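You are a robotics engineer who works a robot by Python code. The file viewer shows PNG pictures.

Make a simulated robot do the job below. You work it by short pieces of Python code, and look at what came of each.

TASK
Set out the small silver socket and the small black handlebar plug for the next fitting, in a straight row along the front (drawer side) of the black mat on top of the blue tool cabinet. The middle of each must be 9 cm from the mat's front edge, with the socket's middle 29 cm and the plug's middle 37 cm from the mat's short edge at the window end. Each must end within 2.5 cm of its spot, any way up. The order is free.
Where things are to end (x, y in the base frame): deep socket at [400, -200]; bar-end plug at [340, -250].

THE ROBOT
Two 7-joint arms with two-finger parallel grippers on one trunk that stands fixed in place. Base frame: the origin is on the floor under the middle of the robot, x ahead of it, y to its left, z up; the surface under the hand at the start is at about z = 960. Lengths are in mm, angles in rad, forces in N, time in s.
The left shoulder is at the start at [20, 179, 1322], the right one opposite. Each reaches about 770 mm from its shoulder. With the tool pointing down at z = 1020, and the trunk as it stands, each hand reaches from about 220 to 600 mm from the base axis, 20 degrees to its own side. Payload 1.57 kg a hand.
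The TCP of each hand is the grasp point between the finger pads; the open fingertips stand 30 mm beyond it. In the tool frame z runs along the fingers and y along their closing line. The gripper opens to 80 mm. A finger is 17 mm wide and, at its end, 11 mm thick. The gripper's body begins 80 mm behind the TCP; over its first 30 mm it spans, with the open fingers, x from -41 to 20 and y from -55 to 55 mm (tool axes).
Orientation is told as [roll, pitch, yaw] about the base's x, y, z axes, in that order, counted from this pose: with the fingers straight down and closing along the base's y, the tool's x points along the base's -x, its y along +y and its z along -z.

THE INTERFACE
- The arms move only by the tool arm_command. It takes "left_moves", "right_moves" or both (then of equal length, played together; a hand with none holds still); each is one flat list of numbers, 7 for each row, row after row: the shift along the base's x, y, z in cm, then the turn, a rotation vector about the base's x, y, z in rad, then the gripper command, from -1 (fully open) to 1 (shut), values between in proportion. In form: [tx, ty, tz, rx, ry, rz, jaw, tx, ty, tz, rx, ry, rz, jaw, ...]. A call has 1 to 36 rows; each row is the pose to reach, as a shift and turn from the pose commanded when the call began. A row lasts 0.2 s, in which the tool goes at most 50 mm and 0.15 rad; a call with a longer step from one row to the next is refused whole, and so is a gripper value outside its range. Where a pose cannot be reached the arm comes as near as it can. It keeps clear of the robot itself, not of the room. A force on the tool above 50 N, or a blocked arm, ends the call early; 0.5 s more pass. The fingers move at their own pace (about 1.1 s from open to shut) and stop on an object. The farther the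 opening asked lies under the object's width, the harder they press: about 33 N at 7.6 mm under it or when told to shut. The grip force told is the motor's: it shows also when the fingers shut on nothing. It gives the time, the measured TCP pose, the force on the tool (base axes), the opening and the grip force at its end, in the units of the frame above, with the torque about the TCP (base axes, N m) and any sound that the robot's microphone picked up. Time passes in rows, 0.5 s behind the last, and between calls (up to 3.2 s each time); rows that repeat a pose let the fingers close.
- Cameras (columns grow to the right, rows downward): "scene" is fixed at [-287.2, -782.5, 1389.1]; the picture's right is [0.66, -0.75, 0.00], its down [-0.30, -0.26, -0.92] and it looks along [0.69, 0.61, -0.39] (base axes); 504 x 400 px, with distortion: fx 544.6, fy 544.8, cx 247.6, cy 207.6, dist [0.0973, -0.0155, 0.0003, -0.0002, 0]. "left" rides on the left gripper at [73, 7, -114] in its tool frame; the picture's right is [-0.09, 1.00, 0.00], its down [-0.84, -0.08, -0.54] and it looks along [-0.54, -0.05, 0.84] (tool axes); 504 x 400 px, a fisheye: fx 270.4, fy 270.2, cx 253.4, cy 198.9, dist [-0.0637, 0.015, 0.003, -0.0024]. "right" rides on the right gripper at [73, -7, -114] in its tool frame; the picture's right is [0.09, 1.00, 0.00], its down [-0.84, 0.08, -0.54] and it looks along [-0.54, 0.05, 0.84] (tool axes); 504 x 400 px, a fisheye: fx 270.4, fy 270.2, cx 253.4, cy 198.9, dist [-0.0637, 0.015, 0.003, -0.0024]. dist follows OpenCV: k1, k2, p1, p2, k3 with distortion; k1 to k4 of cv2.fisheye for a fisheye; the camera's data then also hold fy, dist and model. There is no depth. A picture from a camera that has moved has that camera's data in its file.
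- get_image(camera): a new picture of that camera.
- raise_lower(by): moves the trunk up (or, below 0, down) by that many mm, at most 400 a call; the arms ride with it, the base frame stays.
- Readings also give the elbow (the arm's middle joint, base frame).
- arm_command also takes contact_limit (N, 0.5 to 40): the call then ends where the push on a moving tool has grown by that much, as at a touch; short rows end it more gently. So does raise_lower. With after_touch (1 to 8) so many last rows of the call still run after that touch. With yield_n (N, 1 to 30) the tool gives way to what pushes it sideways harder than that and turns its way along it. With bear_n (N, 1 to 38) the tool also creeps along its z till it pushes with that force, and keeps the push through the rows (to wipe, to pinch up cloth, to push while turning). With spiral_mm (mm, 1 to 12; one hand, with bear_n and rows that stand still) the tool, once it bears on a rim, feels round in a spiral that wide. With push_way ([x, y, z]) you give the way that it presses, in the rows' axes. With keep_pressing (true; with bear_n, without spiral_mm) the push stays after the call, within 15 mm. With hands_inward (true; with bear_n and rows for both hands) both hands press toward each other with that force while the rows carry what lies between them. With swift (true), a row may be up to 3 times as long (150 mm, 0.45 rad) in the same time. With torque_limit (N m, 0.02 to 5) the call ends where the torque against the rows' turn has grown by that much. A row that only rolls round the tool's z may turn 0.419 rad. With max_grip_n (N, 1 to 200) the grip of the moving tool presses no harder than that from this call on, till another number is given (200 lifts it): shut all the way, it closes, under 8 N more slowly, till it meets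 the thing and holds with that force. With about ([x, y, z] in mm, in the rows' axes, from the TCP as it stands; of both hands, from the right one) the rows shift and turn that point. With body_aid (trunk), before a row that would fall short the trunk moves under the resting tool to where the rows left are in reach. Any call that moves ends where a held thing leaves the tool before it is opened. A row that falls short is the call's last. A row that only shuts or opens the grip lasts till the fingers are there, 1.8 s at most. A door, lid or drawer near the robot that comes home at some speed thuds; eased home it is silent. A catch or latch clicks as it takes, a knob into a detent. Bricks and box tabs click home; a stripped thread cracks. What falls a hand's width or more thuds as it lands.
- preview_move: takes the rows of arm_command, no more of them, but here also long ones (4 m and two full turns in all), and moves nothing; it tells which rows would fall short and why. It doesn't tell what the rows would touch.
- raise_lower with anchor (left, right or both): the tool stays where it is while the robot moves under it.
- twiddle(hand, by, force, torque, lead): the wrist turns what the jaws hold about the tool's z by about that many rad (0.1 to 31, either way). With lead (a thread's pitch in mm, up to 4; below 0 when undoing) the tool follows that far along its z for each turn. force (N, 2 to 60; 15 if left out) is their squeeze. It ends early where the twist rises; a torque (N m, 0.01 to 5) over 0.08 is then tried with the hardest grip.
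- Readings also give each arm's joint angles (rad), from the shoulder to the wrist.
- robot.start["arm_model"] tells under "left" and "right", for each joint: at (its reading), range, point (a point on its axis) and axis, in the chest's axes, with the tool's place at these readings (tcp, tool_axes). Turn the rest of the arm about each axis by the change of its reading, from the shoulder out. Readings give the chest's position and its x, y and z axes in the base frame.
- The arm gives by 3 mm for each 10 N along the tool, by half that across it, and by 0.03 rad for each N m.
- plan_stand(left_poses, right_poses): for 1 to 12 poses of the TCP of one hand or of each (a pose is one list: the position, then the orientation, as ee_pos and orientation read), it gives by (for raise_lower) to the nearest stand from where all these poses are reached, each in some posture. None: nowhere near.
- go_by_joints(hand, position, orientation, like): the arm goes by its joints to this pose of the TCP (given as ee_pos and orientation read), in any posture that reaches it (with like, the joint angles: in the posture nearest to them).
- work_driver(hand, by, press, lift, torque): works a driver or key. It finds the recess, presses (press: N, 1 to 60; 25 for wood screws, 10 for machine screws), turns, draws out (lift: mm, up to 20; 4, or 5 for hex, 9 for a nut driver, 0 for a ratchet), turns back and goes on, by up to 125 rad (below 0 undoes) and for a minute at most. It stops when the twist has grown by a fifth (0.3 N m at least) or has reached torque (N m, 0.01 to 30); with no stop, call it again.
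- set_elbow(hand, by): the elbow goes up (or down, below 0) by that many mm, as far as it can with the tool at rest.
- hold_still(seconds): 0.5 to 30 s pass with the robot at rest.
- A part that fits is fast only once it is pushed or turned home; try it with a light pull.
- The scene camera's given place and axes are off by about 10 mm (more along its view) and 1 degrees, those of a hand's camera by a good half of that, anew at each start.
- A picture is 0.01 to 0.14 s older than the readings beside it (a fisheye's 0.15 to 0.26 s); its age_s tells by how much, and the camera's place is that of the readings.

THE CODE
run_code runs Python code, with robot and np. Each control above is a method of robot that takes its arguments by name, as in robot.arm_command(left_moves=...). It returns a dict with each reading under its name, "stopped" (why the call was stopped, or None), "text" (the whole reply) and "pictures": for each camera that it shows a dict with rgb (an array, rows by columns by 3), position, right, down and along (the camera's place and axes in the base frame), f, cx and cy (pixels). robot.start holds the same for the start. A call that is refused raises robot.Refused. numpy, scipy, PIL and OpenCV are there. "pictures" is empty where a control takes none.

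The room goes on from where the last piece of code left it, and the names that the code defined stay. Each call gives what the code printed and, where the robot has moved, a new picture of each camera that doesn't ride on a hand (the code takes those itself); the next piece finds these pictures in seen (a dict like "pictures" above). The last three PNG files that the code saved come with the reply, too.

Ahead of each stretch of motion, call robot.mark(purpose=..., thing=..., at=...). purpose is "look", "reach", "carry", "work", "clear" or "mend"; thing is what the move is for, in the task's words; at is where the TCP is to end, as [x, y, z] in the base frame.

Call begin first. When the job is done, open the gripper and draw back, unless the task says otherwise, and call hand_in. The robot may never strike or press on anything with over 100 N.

Request:
begin()

```text
The code runs in /workdir/runs/start0.
t: 0.0
left_ee_pos: [337.6, -28.9, 1251.3]
left_orientation: [-0.002, -0.001, 0.003]
left_contact_force: [-0.7, 0.5, 0.4]
left_ft_torque: [0.03, -0.02, 0.01]
left_finger_gap: 80.0
left_grip_force: 0.1
left_joint angles: [1.997, 0.29, -1.588, 1.742, -1.15, 1.604, -1.684]
left_elbow: [282.3, 233.5, 1439.1]
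right_ee_pos: [261.8, -305.1, 1210.6]
right_orientation: [0.0, 0.0, 0.001]
right_contact_force: [-0.3, -0.2, -0.2]
right_ft_torque: [0.02, -0.02, 0.03]
right_finger_gap: 79.8
right_grip_force: 0.0
right_joint angles: [0.087, 1.819, 0.178, 2.267, -1.21, 1.611, -2.426]
right_elbow: [39.7, -462.4, 1400.8]
trunk travel left (down, up): [-375.0, 195.0]
chest position: [0.4, -0.6, 1322.2]
chest axes: [[1.0, 0.0, 0.0], [0.0, 1.0, 0.0], [0.0, 0.0, 1.0]]
at 0 s; pictures: scene
```

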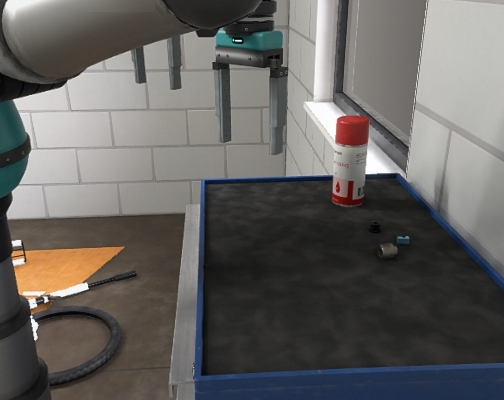

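```python
from PIL import Image
import cv2
print(robot.start.keys())
def save(p,name,s=2,crop=None):
    im=Image.fromarray(p['rgb'])
    if crop: im=im.crop(crop)
    im=im.resize((int(im.width*s),int(im.height*s)),Image.LANCZOS); im.save(name)
S=robot.start['pictures']['scene']
print({k:v for k,v in S.items() if k!='rgb'})
L=robot.get_image(camera='left')['pictures']['left']
R=robot.get_image(camera='right')['pictures']['right']
for p in (L,R): print({k:v for k,v in p.items() if k!='rgb'})
save(S,'s.png',2.5);save(L,'l.png',2.5);save(R,'r.png',2.5)
```

```text
dict_keys(['stopped', 'text', 't', 'left_ee_pos', 'left_orientation', 'left_contact_force', 'left_ft_torque', 'left_finger_gap', 'left_grip_force', 'left_joint angles', 'left_elbow', 'right_ee_pos', 'right_orientation', 'right_contact_force', 'right_ft_torque', 'right_finger_gap', 'right_grip_force', 'right_joint angles', 'right_elbow', 'trunk travel left (down, up)', 'chest position', 'chest axes', 'pictures', 'arm_model'])
{'position': array([-287.2, -782.5, 1389.1]), 'right': array([ 0.661 , -0.7504,  0.    ]), 'down': array([-0.2951, -0.26  , -0.9194]), 'along': array([ 0.6899,  0.6078, -0.3933]), 'f': 544.6, 'cx': 247.6, 'cy': 207.6, 'fy': 544.8, 'dist': array([ 0.0973, -0.0155,  0.0003, -0.0002,  0.    ]), 'model': 'radial', 'age_s': 0.088}
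{'position': array([ 265. ,  -20.9, 1365.1]), 'right': array([9.170e-02, 9.958e-01, 6.000e-04]), 'down': array([ 0.8367, -0.0773,  0.5423]), 'along': array([ 0.5401, -0.0492, -0.8402]), 'f': 270.4, 'cx': 253.4, 'cy': 198.9, 'fy': 270.2, 'dist': array([-0.0637,  0.015 ,  0.003 , -0.0024]), 'model': 'fisheye', 'age_s': 0.23}
{'position': array([ 188.1, -310.7, 1325.1]), 'right': array([-9.340e-02,  9.956e-01,  3.000e-04]), 'down': array([0.8376, 0.0785, 0.5406]), 'along': array([ 0.5382,  0.0508, -0.8413]), 'f': 270.4, 'cx': 253.4, 'cy': 198.9, 'fy': 270.2, 'dist': array([-0.0637,  0.015 ,  0.003 , -0.0024]), 'model': 'fisheye', 'age_s': 0.197}
at 0 s; pictures: s.png, l.png, r.png
```

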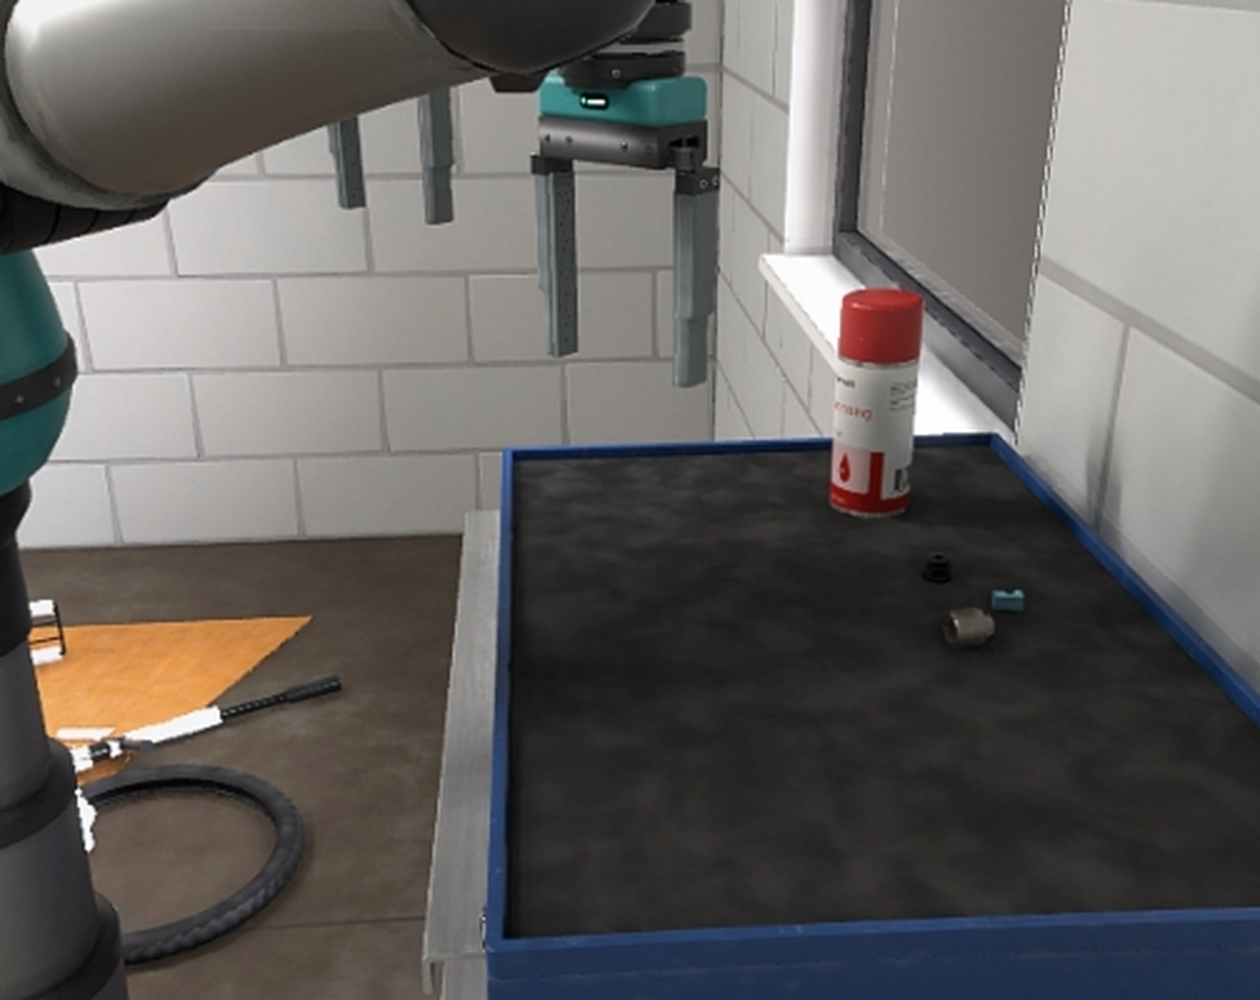

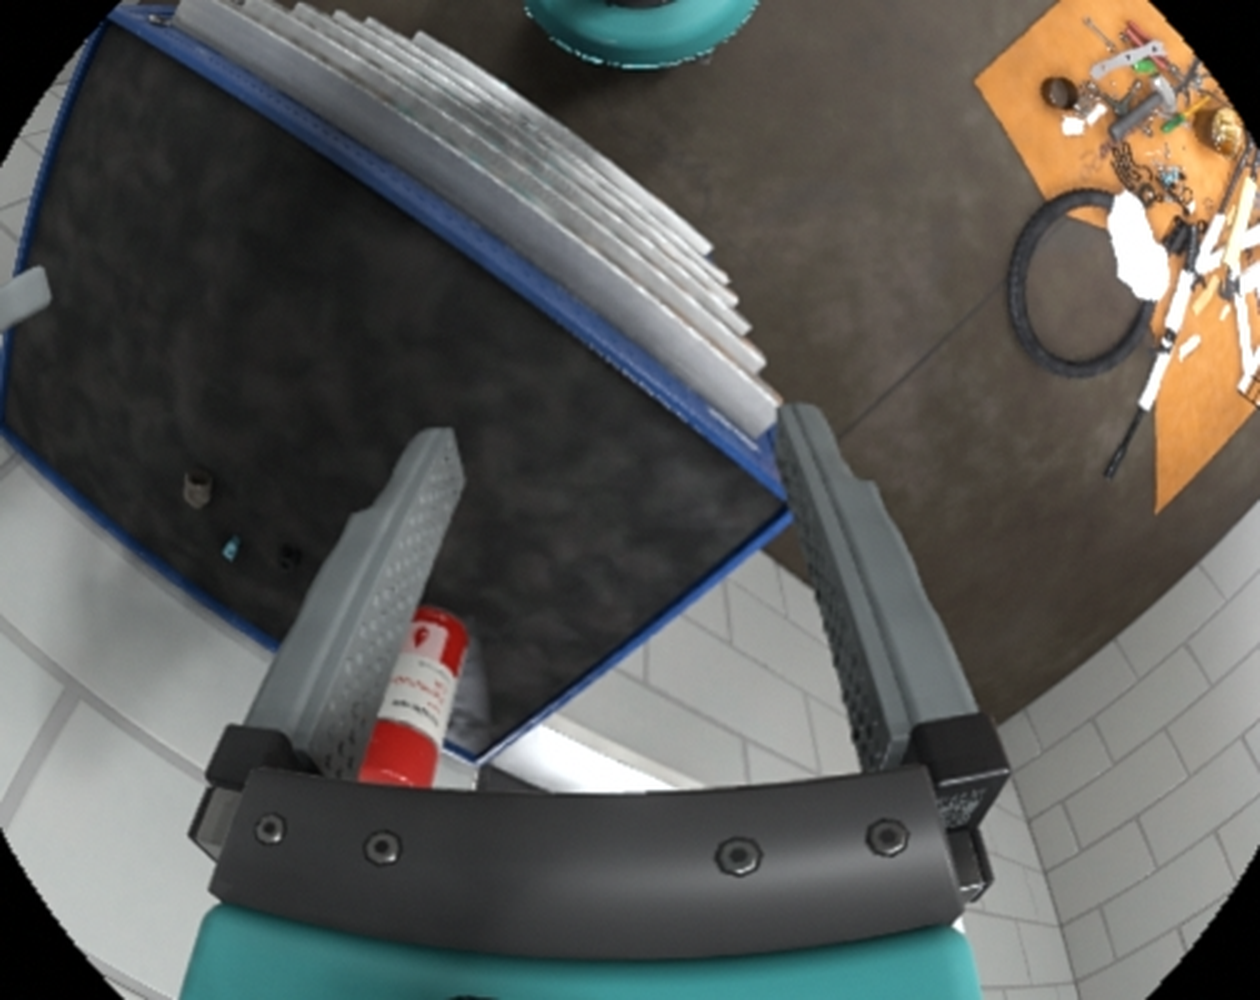

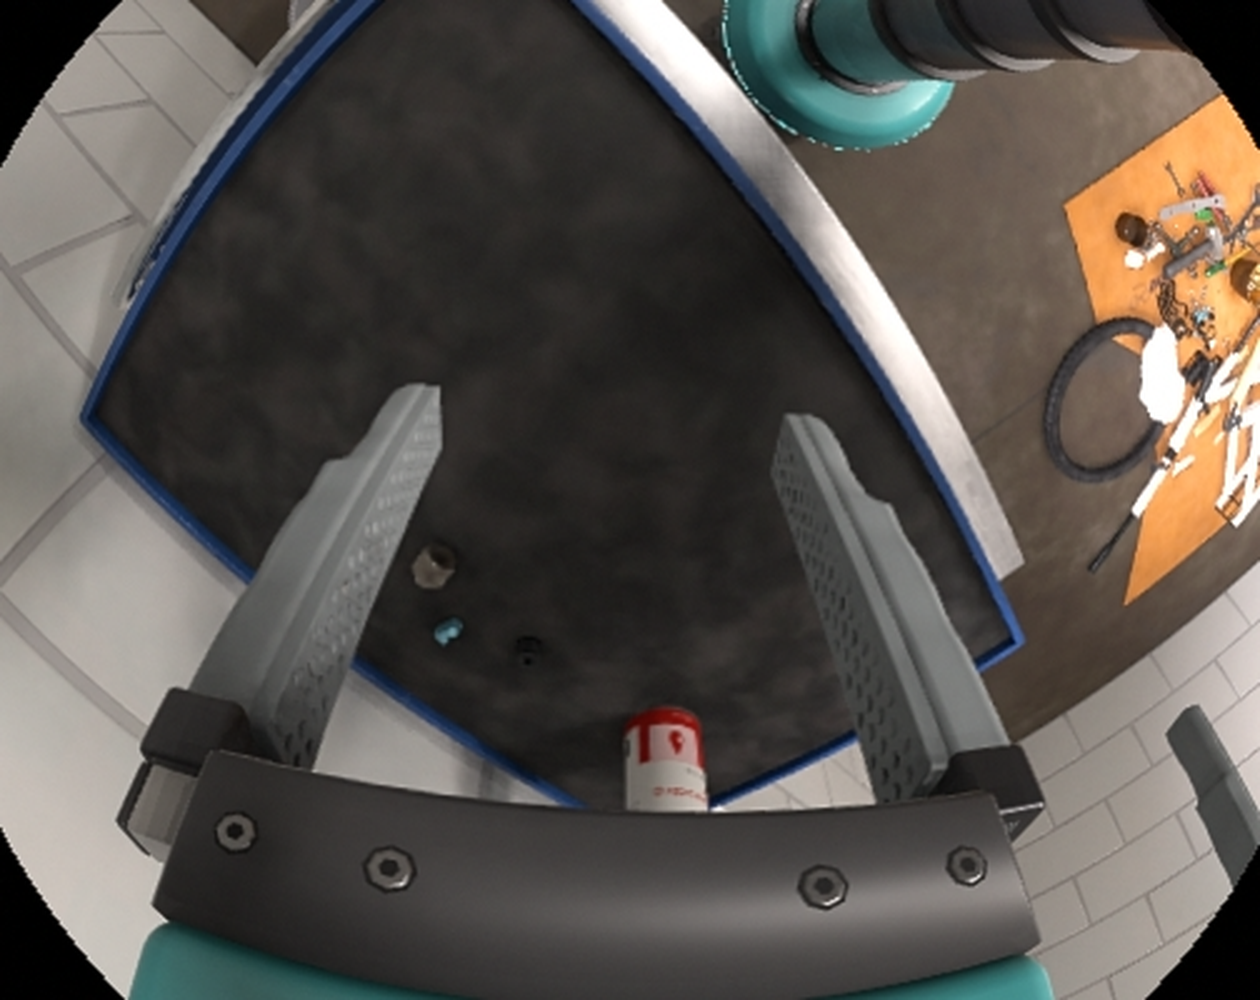

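```python
def ray(p,u,v):
    K=np.array([[p['f'],0,p['cx']],[0,p['fy'],p['cy']],[0,0,1]])
    pt=np.array([[[u,v]]],float)
    if p['model']=='fisheye': n=cv2.fisheye.undistortPoints(pt,K,np.array(p['dist']))[0,0]
    else: n=cv2.undistortPoints(pt,K,np.array(p['dist']))[0,0]
    d=n[0]*p['right']+n[1]*p['down']+p['along']
    return np.array(p['position']),d/np.linalg.norm(d)
def onz(p,u,v,z):
    o,d=ray(p,u,v); return o+d*(z-o[2])/d[2]
def proj(p,X):
    X=np.atleast_2d(X).astype(float)-p['position']
    c=np.stack([X@p['right'],X@p['down'],X@p['along']],1)
    K=np.array([[p['f'],0,p['cx']],[0,p['fy'],p['cy']],[0,0,1]])
    if p['model']=='fisheye': r=cv2.fisheye.projectPoints(c[None],np.zeros(3),np.zeros(3),K,np.array(p['dist']))[0]
    else: r=cv2.projectPoints(c,np.zeros(3),np.zeros(3),K,np.array(p['dist']))[0]
    return r.reshape(-1,2)
def tri(obs):
    A=np.zeros((3,3));b=np.zeros(3);rs=[]
    for p,u,v in obs:
        o,d=ray(p,u,v);M=np.eye(3)-np.outer(d,d);A+=M;b+=M@o;rs.append((o,M))
    X=np.linalg.solve(A,b)
    return X.round(1),[round(float(np.linalg.norm(M@(X-o))),1) for o,M in rs]
def zoom(p,name,box,s=10,gamma=0.6):
    im=p['rgb'][box[1]:box[3],box[0]:box[2]].astype(float)/255
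    im=(im**gamma*255).astype(np.uint8)
    im=cv2.resize(im,None,fx=s,fy=s,interpolation=cv2.INTER_CUBIC)
    Image.fromarray(im).save(name)
zoom(S,'s.png',(350,205,430,275),12)
zoom(L,'l.png',(60,175,140,245),12)
zoom(R,'r.png',(150,205,230,275),12)
k=2.5
def px(a,b): return (a/k-0.3,b/k-0.3)
for n,s,l,r in [('socket',(968,628),(198,488),(435,566)),('plug',(937,569),(290,556),(528,651)),('teal',(1008,600),(231,548),(448,632))]:
    print(n,tri([(S,*px(*s)),(L,*px(*l)),(R,*px(*r))]), tri([(L,*px(*l)),(R,*px(*r))]))
    for p,q in ((S,s),(L,l),(R,r)): print('  ',onz(p,*px(*q),970).round(1))
print('front-window corner',tri([(S,*px(505,451)),(L,*px(795,510)),(R,*px(1022,642))]))
print('back window',tri([(S,*px(996,435)),(L,*px(477,765))]))
print('front near',tri([(S,*px(489,952)),(L,*px(110,12))]))
```

```text
socket (array([ 484.8, -418.8,  960.3]), [3.2, 4.7, 7.7]) (array([ 490. , -424. ,  954.6]), [5.8, 5.8])
   [ 463.6 -425.7  970. ]
   [ 475.8 -403.6  970. ]
   [ 484.3 -422.1  970. ]
plug (array([ 565.3, -351.9,  955.3]), [4.1, 5.2, 9.1]) (array([ 572.2, -356.4,  949.6]), [6.7, 6.7])
   [ 531.1 -365.2  970. ]
   [ 549.8 -334.4  970. ]
   [ 560.1 -356.5  970. ]
teal (array([ 552.1, -415.1,  956.2]), [4.3, 4.8, 9.0]) (array([ 558.5, -420.3,  951.2]), [6.6, 6.6])
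   [ 518.8 -426.   970. ]
   [ 538.2 -396.   970. ]
   [ 548.3 -418.1  970. ]
front-window corner (array([542.9,  78.2, 955.1]), [11.2, 7.9, 3.8])
back window (array([ 854.5, -246.2,  957.7]), [0.5, 0.5])
front near (array([  60.9, -397. ,  947.7]), [2.4, 2.4])
at 0 s; pictures: s.png, l.png, r.png
```

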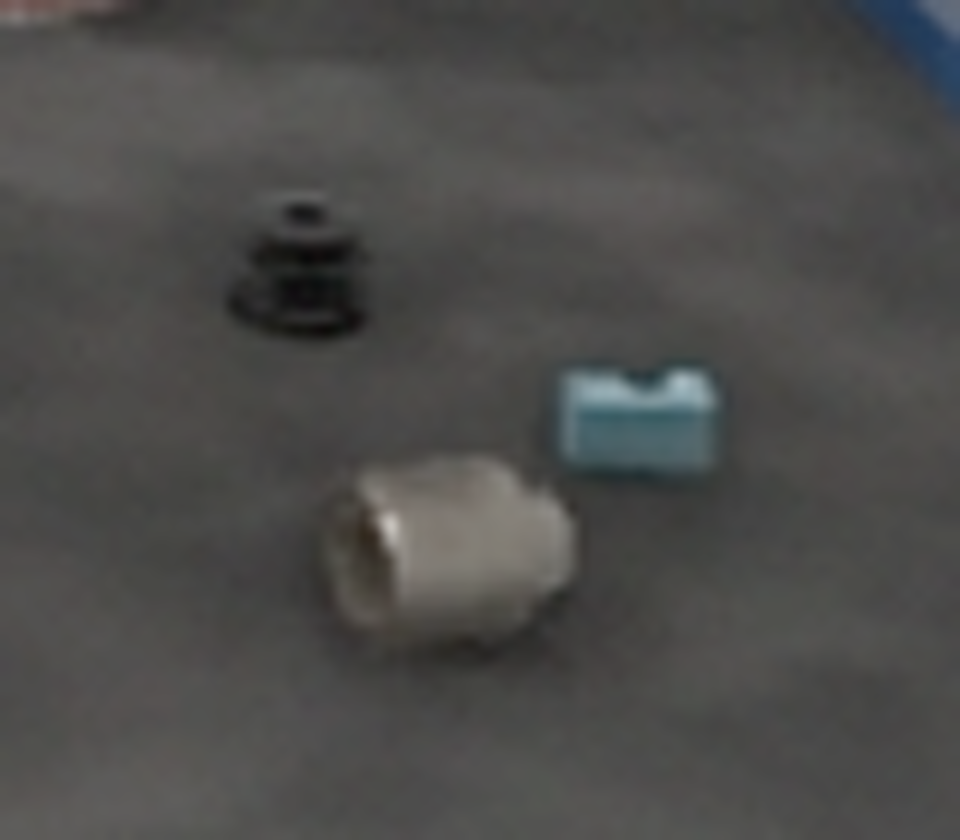

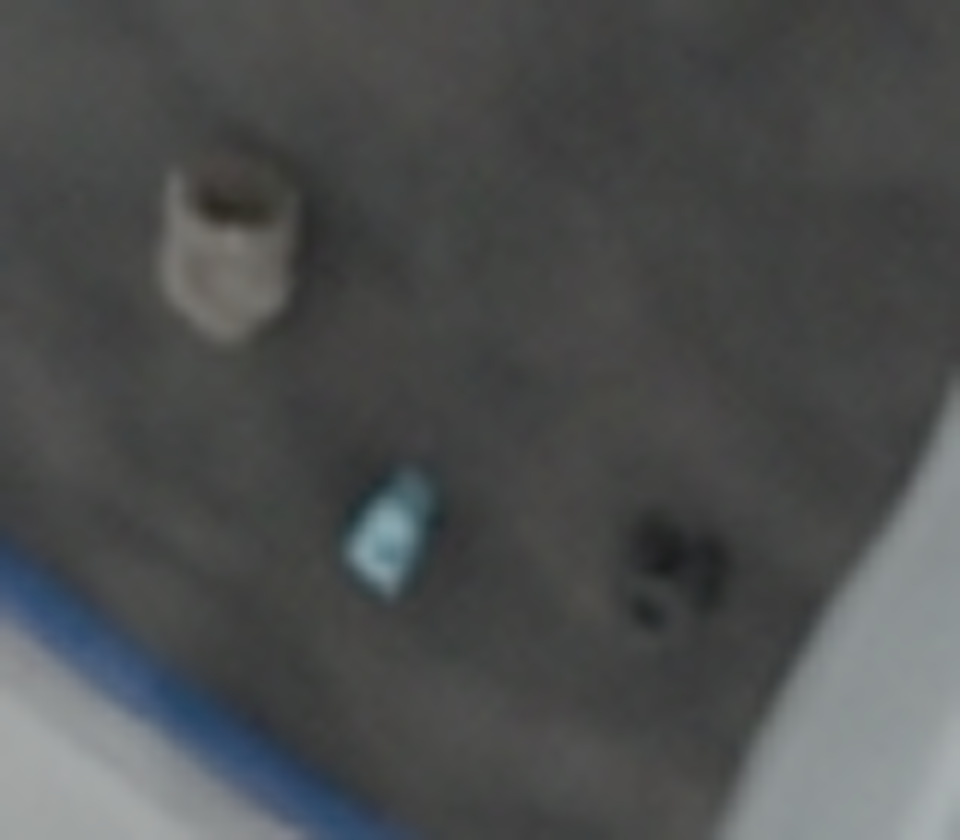

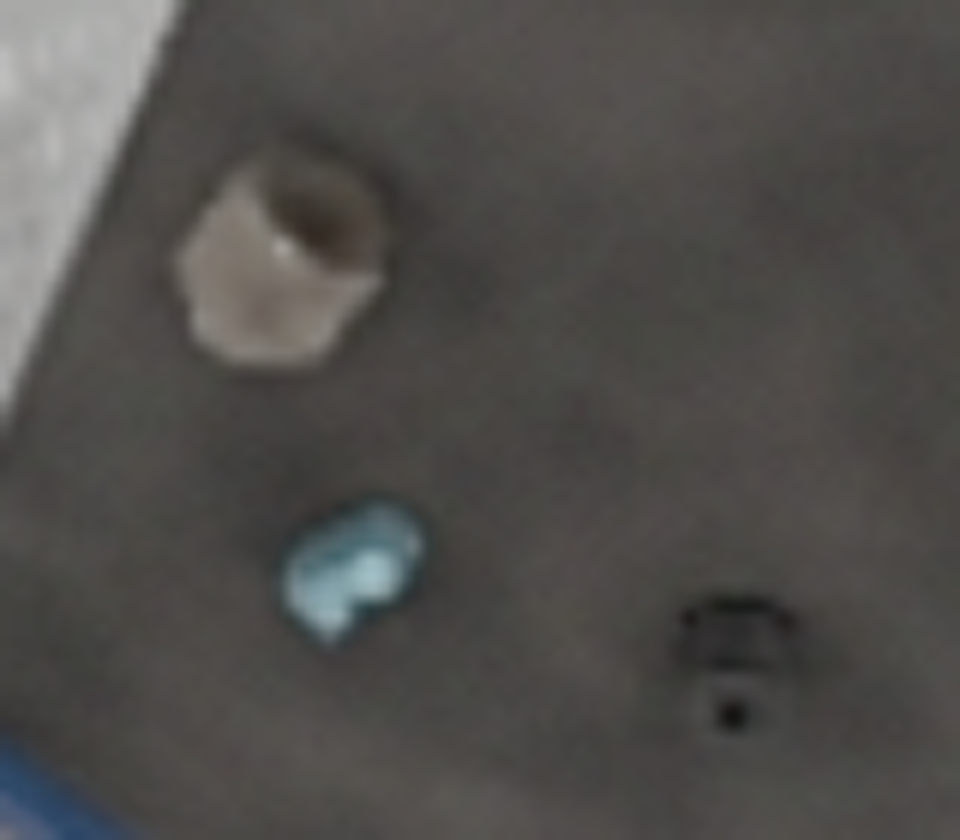

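```python
def zp(box,s,u,v): return (box[0]+(u+0.5)/s-0.5, box[1]+(v+0.5)/s-0.5)
bs,bl,br=(350,205),(60,175),(150,205)
print('open end',tri([(S,*zp(bs,12,358,556)),(L,*zp(bl,12,235,185)),(R,*zp(br,12,322,210))]))
for p,b,a,c in ((S,bs,(358,556),(550,535)),(L,bl,(235,185),(225,300)),(R,br,(322,210),(245,312))):
    A=onz(p,*zp(b,12,*a),962);C=onz(p,*zp(b,12,*c),962);d=C-A
    print(A.round(),C.round(),np.linalg.norm(d).round(1),np.degrees(np.arctan2(d[1],d[0])).round(1))
print('plug top',tri([(S,*zp(bs,12,305,212)),(L,*zp(bl,12,648,612)),(R,*zp(br,12,733,714))]))
print('can base',onz(S,*px(870,500),950),onz(L,*px(435,635),950),onz(R,*px(663,735),950))
print('can top',onz(S,*px(882,298),1130))
for yaw in (-0.5,-0.7,-0.3):
    print(yaw,robot.plan_stand(right_poses=[[487,-421,985,0,0,yaw],[568,-353,985,0,0,yaw],[568,-353,1050,0,0,yaw],[400,-200,985,0,0,yaw],[340,-250,985,0,0,yaw]])['text'])
print(robot.preview_move(right_moves=[22.5,-11.6,-15,0,0,-0.5,0, 22.5,-11.6,-22.5,0,0,-0.5,0, 30.6,-4.8,-15,0,0,-0.5,0,30.6,-4.8,-22.5,0,0,-0.5,0])['text'])
print(robot.start['arm_model']['right'])
zoom(R,'r.png',(130,130,370,230),5,0.8)
zoom(S,'s.png',(120,20,300,170),6,0.9)
```

```text
open end (array([ 472.8, -411.5,  962.1]), [3.3, 5.7, 8.7])
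[ 470. -410.  962.] [ 493. -426.  962.] 28.8 -35.5
[ 468. -405.  962.] [ 491. -419.  962.] 26.9 -32.7
[ 481. -419.  962.] [ 502. -433.  962.] 25.5 -33.5
plug top (array([ 565.2, -351.9,  966.4]), [4.4, 4.2, 8.5])
can base [ 654.87692374 -234.70467443  950.        ] [ 660.65217419 -235.85806243  950.        ] [ 681.18416388 -237.98658943  950.        ]
can top [ 628.77930074 -246.02201912 1130.        ]
-0.5 by: None
-0.7 by: None
-0.3 by: None
right hand would fall short: row 2, 3, 4 (row 2: joint 1, 2 at its end (1 is at the shoulder); short by 75.0 mm and 0.0 rad; no clear posture reaches the last pose from here; it does with the tool turned by [0.14, -0.506, 0.0] rad about the base axes; with body_aid the robot looks for a place from which the rows are in reach)
{'at': [0.08796, 1.81881, 0.17837, 2.26718, -1.20969, 1.61181, -2.42671], 'range': [[-1.15192, 2.96706], [-0.40143, 2.56563], [-2.56563, 2.56563], [0.03491, 2.51327], [-2.86234, 2.86234], [-2.00713, 2.00713], [-3.00197, 3.00197]], 'point': [[20.0, -113.2, 0.0], [20.0, -179.2, 0.0], [18.1, -263.9, 21.4], [41.0, -460.3, 78.5], [123.0, -424.2, 92.0], [260.9, -304.4, 99.5], [260.9, -304.4, 44.5]], 'axis': [[0.0, -1.0, 0.0], [-0.9961, 0.0, -0.0879], [-0.0216, -0.9694, 0.2446], [-0.2606, 0.2416, 0.9347], [0.7544, 0.6552, 0.041], [-0.6557, 0.755, 0.0001], [-0.0001, 0.0, -1.0]], 'slides': [False, False, False, False, False, False, False], 'tcp': [260.9, -304.4, -110.5], 'tool_axes': [[-1.0, -0.0002, 0.0001], [-0.0002, 1.0, 0.0], [-0.0001, 0.0, -1.0]]}
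at 0 s; pictures: scene, r.png, s.png
```

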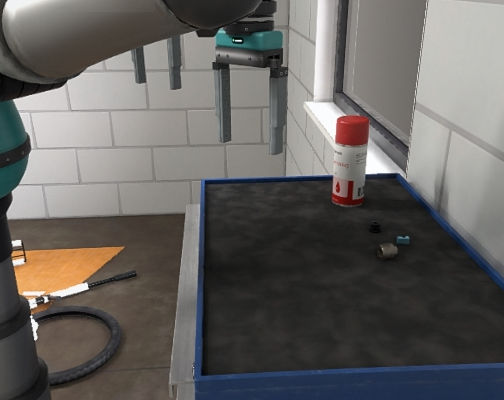

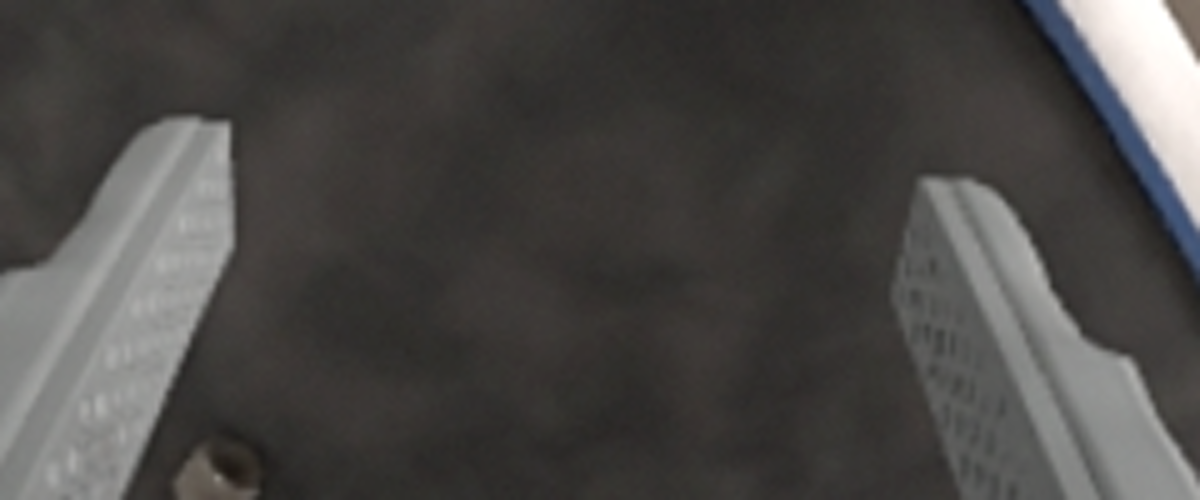

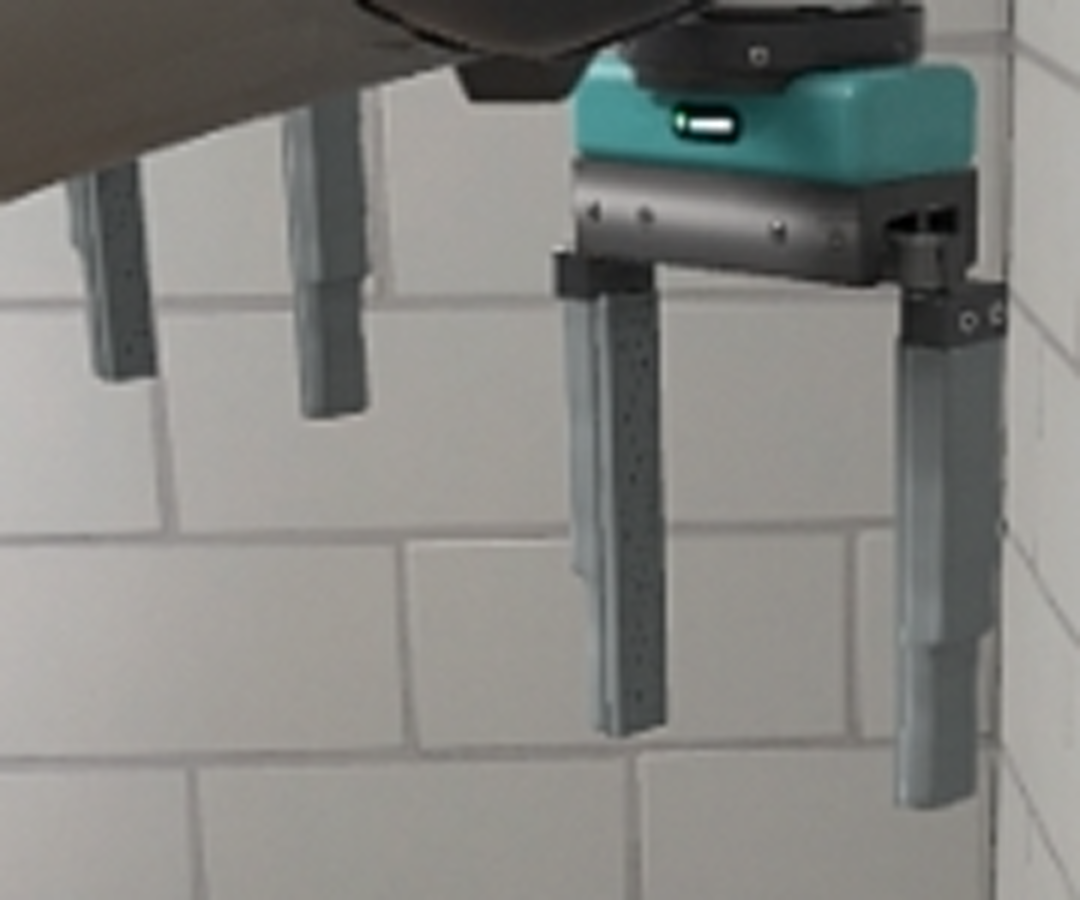

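```python
from scipy.spatial.transform import Rotation as Rot, Slerp
R0=np.diag([-1.,1,-1])
def Rof(rpy): return Rot.from_euler('xyz',rpy)
def toolR(rpy): return Rof(rpy).as_matrix()@R0
st=robot.start
P0=np.array(st['right_ee_pos']);O0=st['right_orientation']
T=toolR(O0)
for x in (8.5,-8.5):
    for y in (-40,40):
        q=proj(R,P0+T@[x,y,30])[0]; print(x,y,((q-[130,130]+0.5)*5-0.5).round(), ((proj(S,P0+T@[x,y,30])[0]-[120,20]+0.5)*6-0.5).round())
PL=np.array(st['left_ee_pos']);TL=toolR(st['left_orientation'])
for x in (8.5,-8.5):
    for y in (-40,40):
        print('L',x,y,((proj(S,PL+TL@[x,y,30])[0]-[120,20]+0.5)*6-0.5).round(), (proj(L,PL+TL@[x,y,30])[0]*2.5).round())
def row(P,O,j,P0=P0,O0=O0):
    return list((np.array(P)-P0)/10)+list((Rof(O)*Rof(O0).inv()).as_rotvec())+[j]
for tilt in (0.2,0.3,0.4,0.5):
    Os=[0,-tilt,-0.59];Op=[0,-max(tilt,0.4),-0.35]
    zs=toolR(Os)[:,2];zp_=toolR(Op)[:,2]
    gs=np.array([487,-421,955])-30*zs; gp=np.array([568,-353,955])-30*zp_
    seq=[(gs-70*zs,Os),(gs,Os),(gs+[0,0,50],Os),([390,-200,1030],[0,-tilt,-0.4]),([390,-200,983],[0,-tilt,-0.4]),([390,-200,1040],[0,-tilt,-0.4]),(gp-60*zp_,Op),(gp,Op),(gp+[0,0,40],Op),([330,-250,1030],Op),([330,-250,983],Op),([300,-250,1100],Op)]
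    print(tilt,zs.round(2),robot.preview_move(right_moves=sum([row(p,o,0) for p,o in seq],[]))['text'])
```

```text
8.5 -40 [279. 126.] [900. 758.]
8.5 40 [943. 182.] [636. 693.]
-8.5 -40 [282. 251.] [948. 741.]
-8.5 40 [916. 301.] [685. 678.]
L 8.5 -40 [313. 369.] [459. 413.]
L 8.5 40 [131. 336.] [793. 383.]
L -8.5 -40 [358. 361.] [473. 473.]
L -8.5 40 [176. 329.] [792. 446.]
0.2 [ 0.17 -0.11 -0.98] right hand would fall short: row 2, 8, 9, 12 (row 2: joint 1, 2 at its end (1 is at the shoulder); short by 17.0 mm and 0.0 rad; the last pose is in reach with the trunk moved by 100.0 mm; with body_aid the robot looks for a place from which the rows are in reach)
0.3 [ 0.25 -0.16 -0.96] right hand would fall short: row 2, 8, 9, 12 (row 2: joint 1 at its end (1 is at the shoulder); short by 6.0 mm and 0.0 rad; the last pose is in reach with the trunk moved by 100.0 mm; with body_aid the robot looks for a place from which the rows are in reach)
0.4 [ 0.32 -0.22 -0.92] right hand would fall short: row 5, 8, 9, 12 (row 5: joint 1, 2 at its end (1 is at the shoulder); short by 8.0 mm and 0.0 rad; the last pose is in reach with the trunk moved by 100.0 mm; with body_aid the robot looks for a place from which the rows are in reach)
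0.5 [ 0.4  -0.27 -0.88] right hand would fall short: row 5, 8, 9, 12 (row 5: joint 1, 2 at its end (1 is at the shoulder); short by 19.0 mm and 0.0 rad; the last pose is in reach with the trunk moved by 100.0 mm; with body_aid the robot looks for a place from which the rows are in reach)
at 0 s; pictures: scene
```

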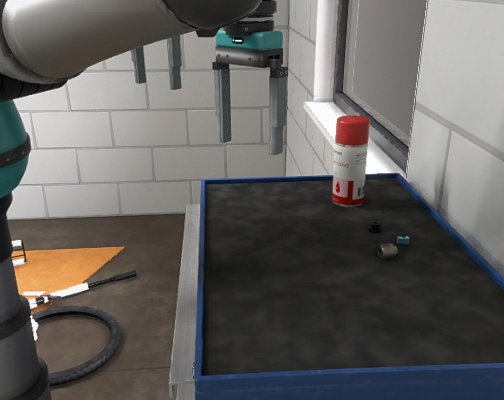

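```python
for dz in (80,120,160):
  for ts,tp in ((0.15,0.3),(0.25,0.4),(0.35,0.5)):
    Os=[0,-ts,-0.59];Op=[0,-tp,-0.35]
    zs=toolR(Os)[:,2];zp_=toolR(Op)[:,2]
    gs=np.array([487,-421,950])-30*zs; gp=np.array([568,-353,950])-30*zp_
    seq=[(gs-70*zs,Os),(gs,Os),(gs+[0,0,50],Os),([390,-200,1030],[0,-ts,-0.59]),([390,-200,978],[0,-ts,-0.59]),([390,-200,1040],[0,-ts,-0.59]),(gp-60*zp_,Op),(gp,Op),(gp+[0,0,40],Op),([330,-250,1030],Op),([330,-250,978],Op),([320,-270,1080],[0,-0.1,-0.3])]
    print(dz,ts,tp,robot.preview_move(right_moves=sum([row(np.array(p)+[0,0,dz],o,0) for p,o in seq],[]))['text'])
```

```text
80 0.15 0.3 right hand would fall short: row 8 (row 8: joint 1, 2 at its end (1 is at the shoulder); short by 8.0 mm and 0.0 rad; another posture of the arm reaches the last pose; with body_aid the robot looks for a place from which the rows are in reach)
80 0.25 0.4 every row is in reach
80 0.35 0.5 right hand would fall short: row 10, 11 (row 10: joint 4 at its end (1 is at the shoulder); short by 11.0 mm and 0.0 rad; another posture of the arm reaches the last pose; with body_aid the robot looks for a place from which the rows are in reach)
120 0.15 0.3 every row is in reach
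120 0.25 0.4 every row is in reach
120 0.35 0.5 right hand would fall short: row 10, 11 (row 10: joint 4 at its end (1 is at the shoulder); short by 12.0 mm and 0.0 rad; another posture of the arm reaches the last pose; with body_aid the robot looks for a place from which the rows are in reach)
160 0.15 0.3 every row is in reach
160 0.25 0.4 every row is in reach
160 0.35 0.5 right hand would fall short: row 10, 11 (row 10: joint 4 at its end (1 is at the shoulder); short by 6.0 mm and 0.0 rad; another posture of the arm reaches the last pose; with body_aid the robot looks for a place from which the rows are in reach)
at 0 s; pictures: scene
```

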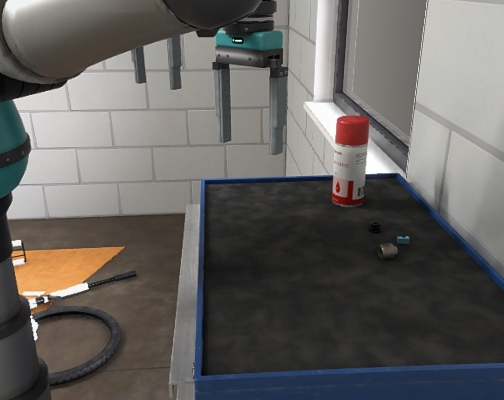

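```python
robot.mark(purpose='reach',thing='small silver socket',at=[482,-418,980])
r=robot.raise_lower(by=-120); print(r['text'])
R1=robot.get_image(camera='right')['pictures']['right']
L1=robot.get_image(camera='left')['pictures']['left']
save(R1,'r.png',2.5);save(L1,'l.png',2.5)
```

```text
t: 2.0
left_ee_pos: [338.4, -27.9, 1131.9]
left_orientation: [-0.004, -0.001, 0.003]
left_contact_force: [0.7, -0.7, 0.1]
left_ft_torque: [-0.02, -0.01, -0.02]
left_finger_gap: 80.0
left_grip_force: 0.0
left_joint angles: [2.0, 0.29, -1.588, 1.74, -1.148, 1.604, -1.686]
left_elbow: [279.1, 235.8, 1321.0]
right_ee_pos: [259.7, -304.3, 1092.6]
right_orientation: [0.0, 0.0, 0.001]
right_contact_force: [0.5, -0.2, -0.5]
right_ft_torque: [0.03, 0.01, -0.01]
right_finger_gap: 79.8
right_grip_force: 0.2
right_joint angles: [0.089, 1.819, 0.182, 2.267, -1.208, 1.614, -2.426]
right_elbow: [38.4, -460.2, 1281.5]
trunk travel left (down, up): [-255.0, 315.0]
chest position: [-0.2, 0.2, 1201.3]
chest axes: [[1.0, 0.0, 0.0], [0.0, 1.0, 0.0], [0.0, 0.0, 1.0]]
at 2 s; pictures: scene, r.png, l.png
```

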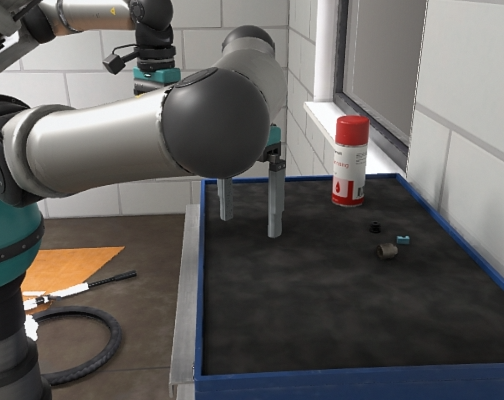

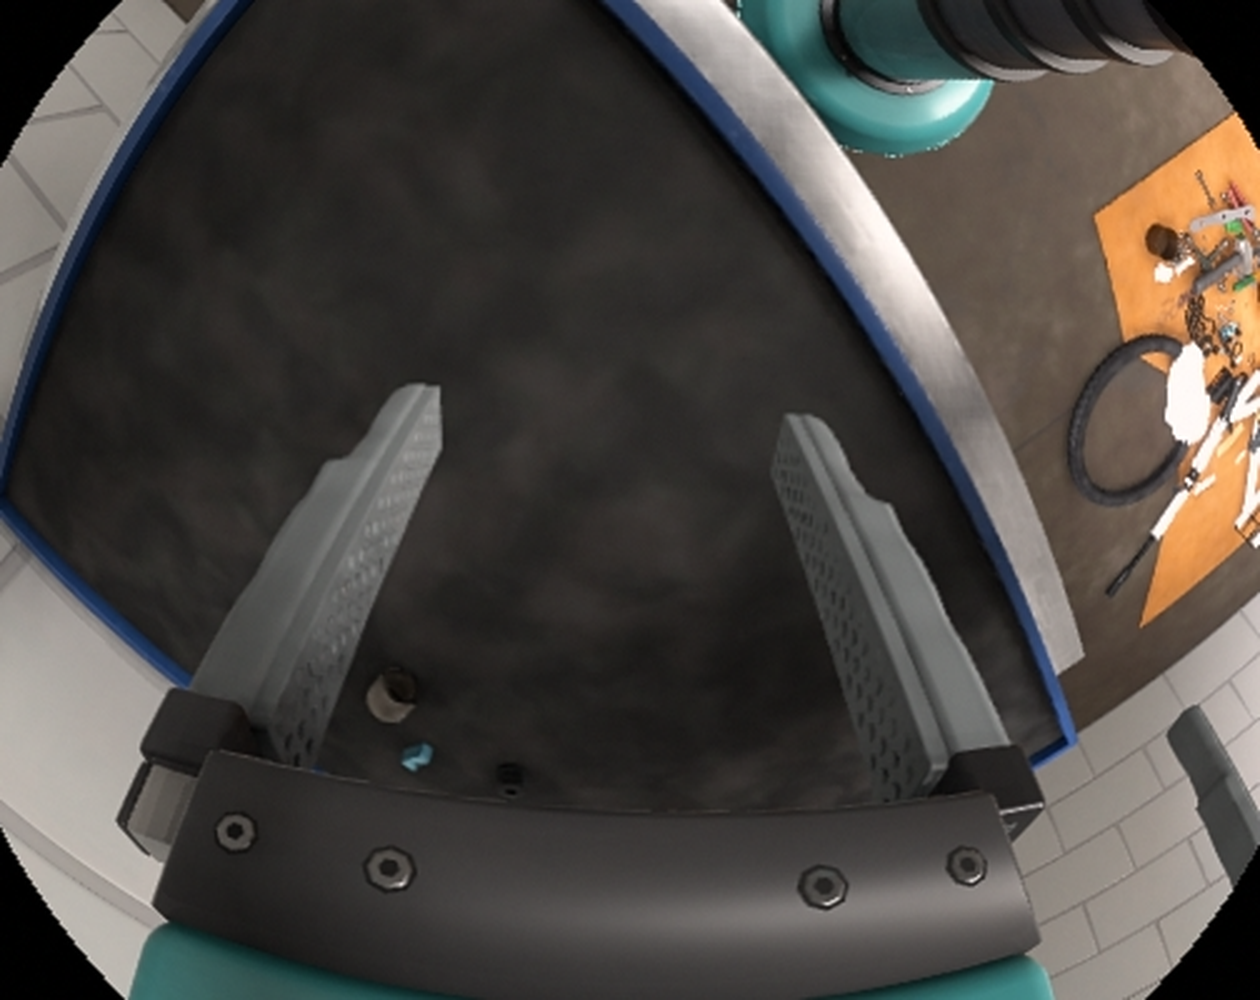

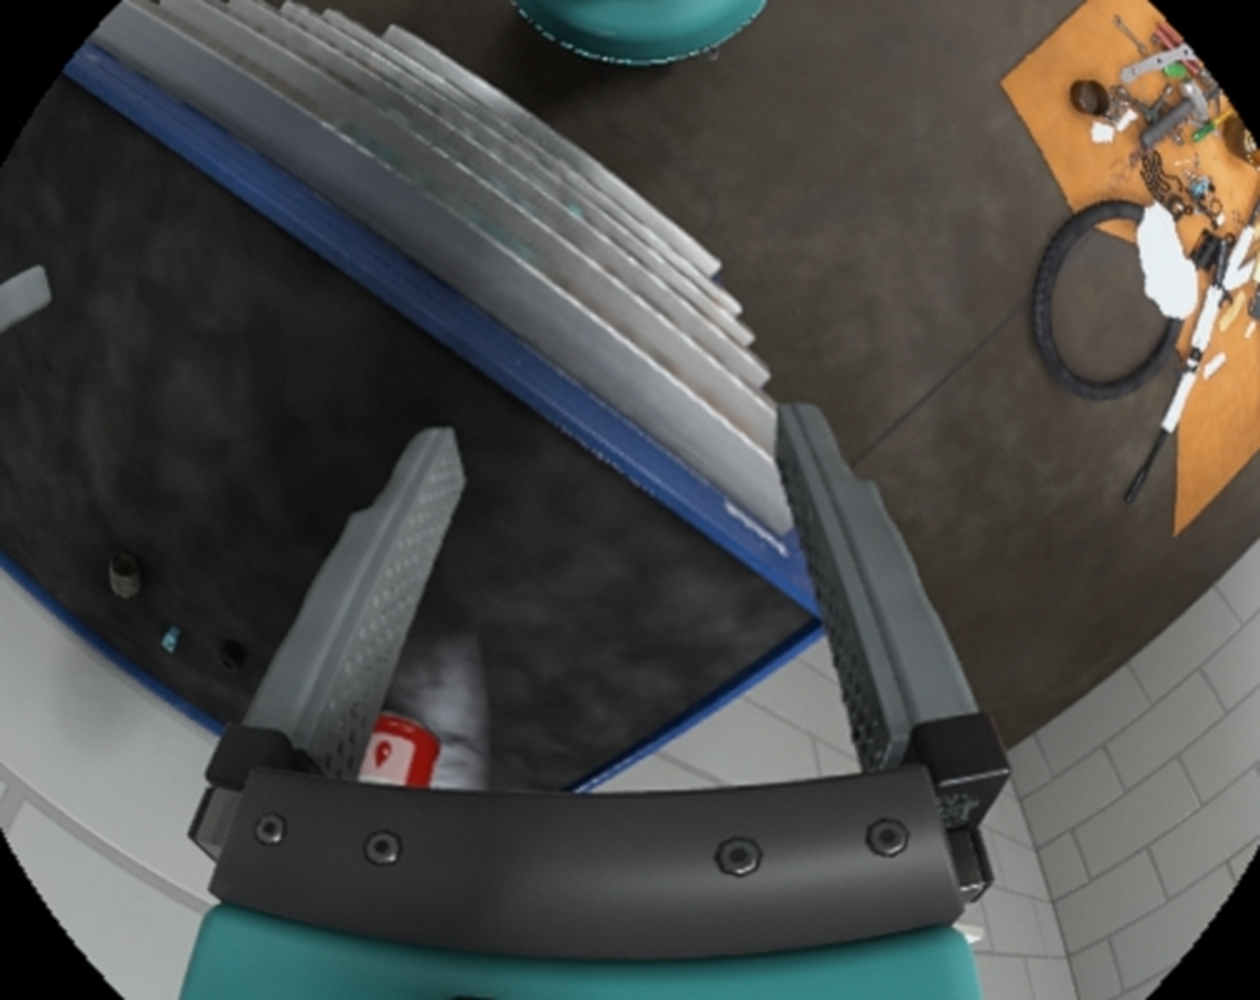

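```python
S1=seen['scene']
cur={'P':np.array(r['right_ee_pos']),'O':list(r['right_orientation']),'g':80.}
def jaw(g): return float(np.clip(1-g/40,-1,1))
def bez(pts,t):
    pts=[np.array(p,float) for p in pts]
    while len(pts)>1: pts=[a+(b-a)*t for a,b in zip(pts,pts[1:])]
    return pts[0]
def path(ctrl,O,g,n,ease=True,grange=(0,1),orange=(0,1)):
    P0=cur['P'];rv=(Rof(O)*Rof(cur['O']).inv()).as_rotvec();rows=[]
    tt=np.linspace(0,1,400);pp=np.array([bez([P0]+list(ctrl),t) for t in tt])
    ss=np.r_[0,np.cumsum(np.linalg.norm(np.diff(pp,axis=0),axis=1))];ss/=max(ss[-1],1e-9)
    for i in range(1,n+1):
        t=i/n; s=0.35*t+0.65*(3*t*t-2*t**3) if ease else t
        p=np.array([np.interp(s,ss,pp[:,k]) for k in range(3)])
        f=lambda a:float(np.clip((s-a[0])/(a[1]-a[0]),0,1))
        rows.append(list((p-P0)/10)+list(rv*f(orange))+[jaw(cur['g']+(g-cur['g'])*f(grange))])
    return rows
def flat(rows): return [float(x) for r_ in rows for x in r_]
def go(rows,g=None,**kw):
    r=robot.arm_command(right_moves=flat(rows),**kw)
    cur['P']=np.array(r['right_ee_pos']);cur['O']=list(r['right_orientation']);cur['g']=40*(1-rows[-1][6])
    print({k:r[k] for k in r if k.startswith('right') or k in('t','stopped')})
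    extra=[l for l in r['text'].split('\n') if not l.startswith(('left','right','t:','chest','trunk'))]
    if extra: print(extra)
    return r
Os=[0,-0.2,-0.59];zs=toolR(Os)[:,2]
gs=np.array([487,-421,952])-30*zs
pre=gs-60*zs
rows=path([[400,-375,1090],pre],Os,52,10)
print(pre,robot.preview_move(right_moves=flat(rows))['text'])
r=go(rows)
R2=robot.get_image(camera='right')['pictures']['right'];st2=r
save(R2,'r.png',2.5)
```

```text
[ 472.14258142 -411.05213151 1040.20599201] every row is in reach
{'stopped': None, 't': 4.5, 'right_ee_pos': [473.4, -411.4, 1041.3], 'right_orientation': [0.0, -0.2, -0.591], 'right_contact_force': [-0.7, -0.7, 0.9], 'right_ft_torque': [0.0, 0.0, 0.0], 'right_finger_gap': 52.1, 'right_grip_force': 0.0, 'right_joint angles': [-0.808, 2.269, 0.445, 1.361, -1.131, 1.093, -2.375], 'right_elbow': [178.2, -391.3, 1319.1], "right joints allow a turn about the tool's z of": [5.585, -0.698]}
at 5 s; pictures: scene, r.png
```

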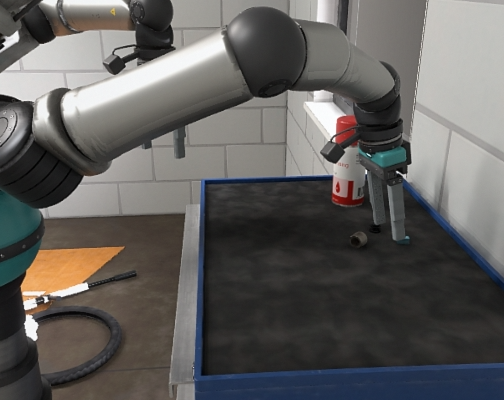

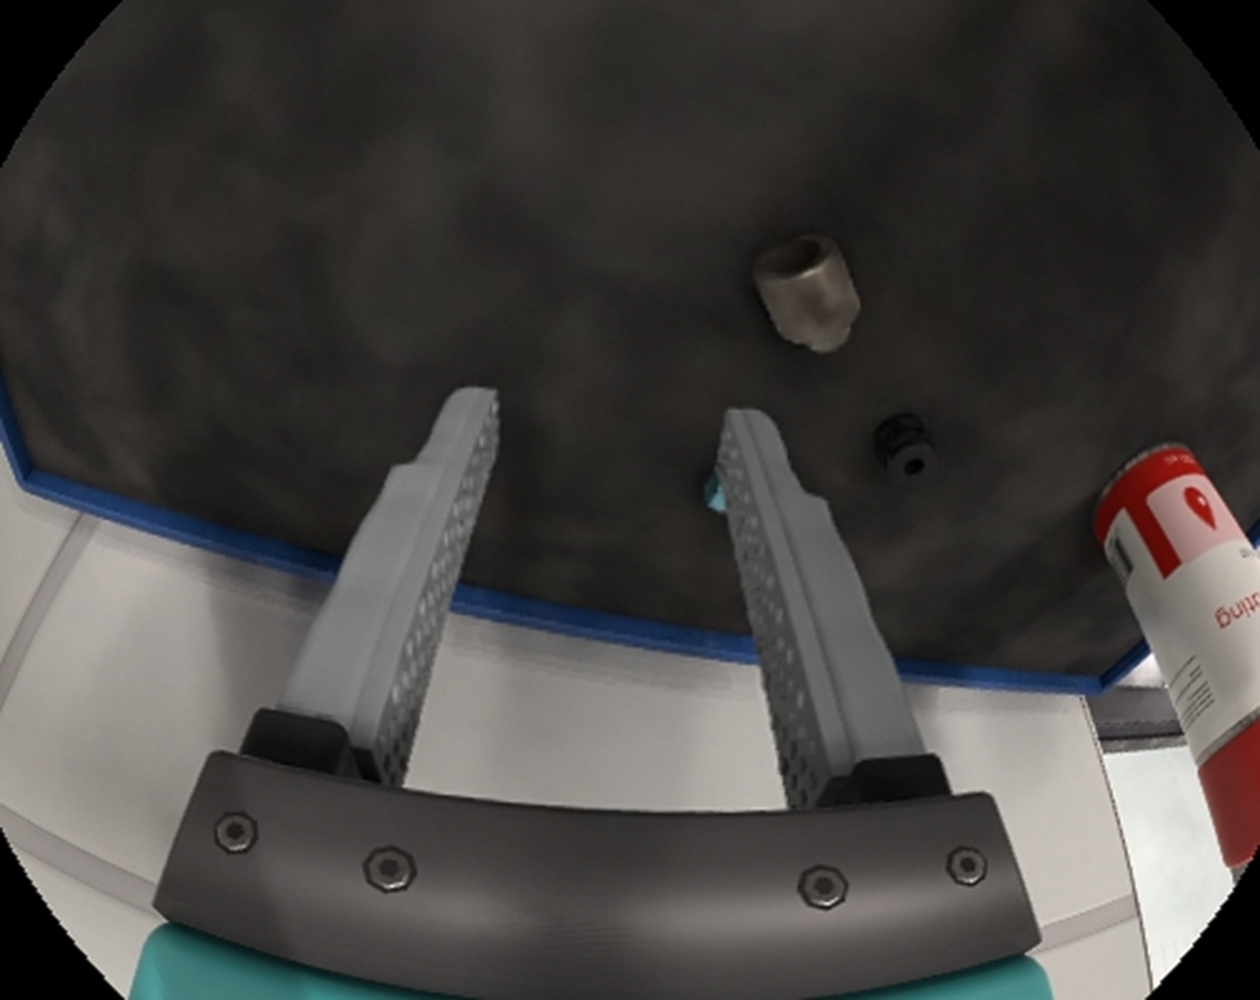

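```python
S2=seen['scene']
a=robot.get_image(camera='right');R2b=a['pictures']['right'];print(a.get('t'))
a=robot.get_image(camera='scene');S2b=a['pictures']['scene'];print(a.get('t'))
L2=robot.get_image(camera='left')['pictures']['left']
def zz(p,box,s,gamma=0.6):
    im=p['rgb'][box[1]:box[3],box[0]:box[2]].astype(float)/255
    return cv2.resize((im**gamma*255).astype(np.uint8),None,fx=s,fy=s,interpolation=cv2.INTER_CUBIC)
Image.fromarray(np.vstack([np.hstack([zz(p,(335,205,425,275),7) for p in (S,S1)]),np.hstack([zz(p,(335,205,425,275),7) for p in (S2,S2b)])])).save('s.png')
Image.fromarray(np.hstack([zz(p,(275,80,385,210),6) for p in (R2,R2b)])).save('r.png')
save(L2,'l.png',2.5)
```

```text
None
None
at 5 s; pictures: s.png, r.png, l.png
```

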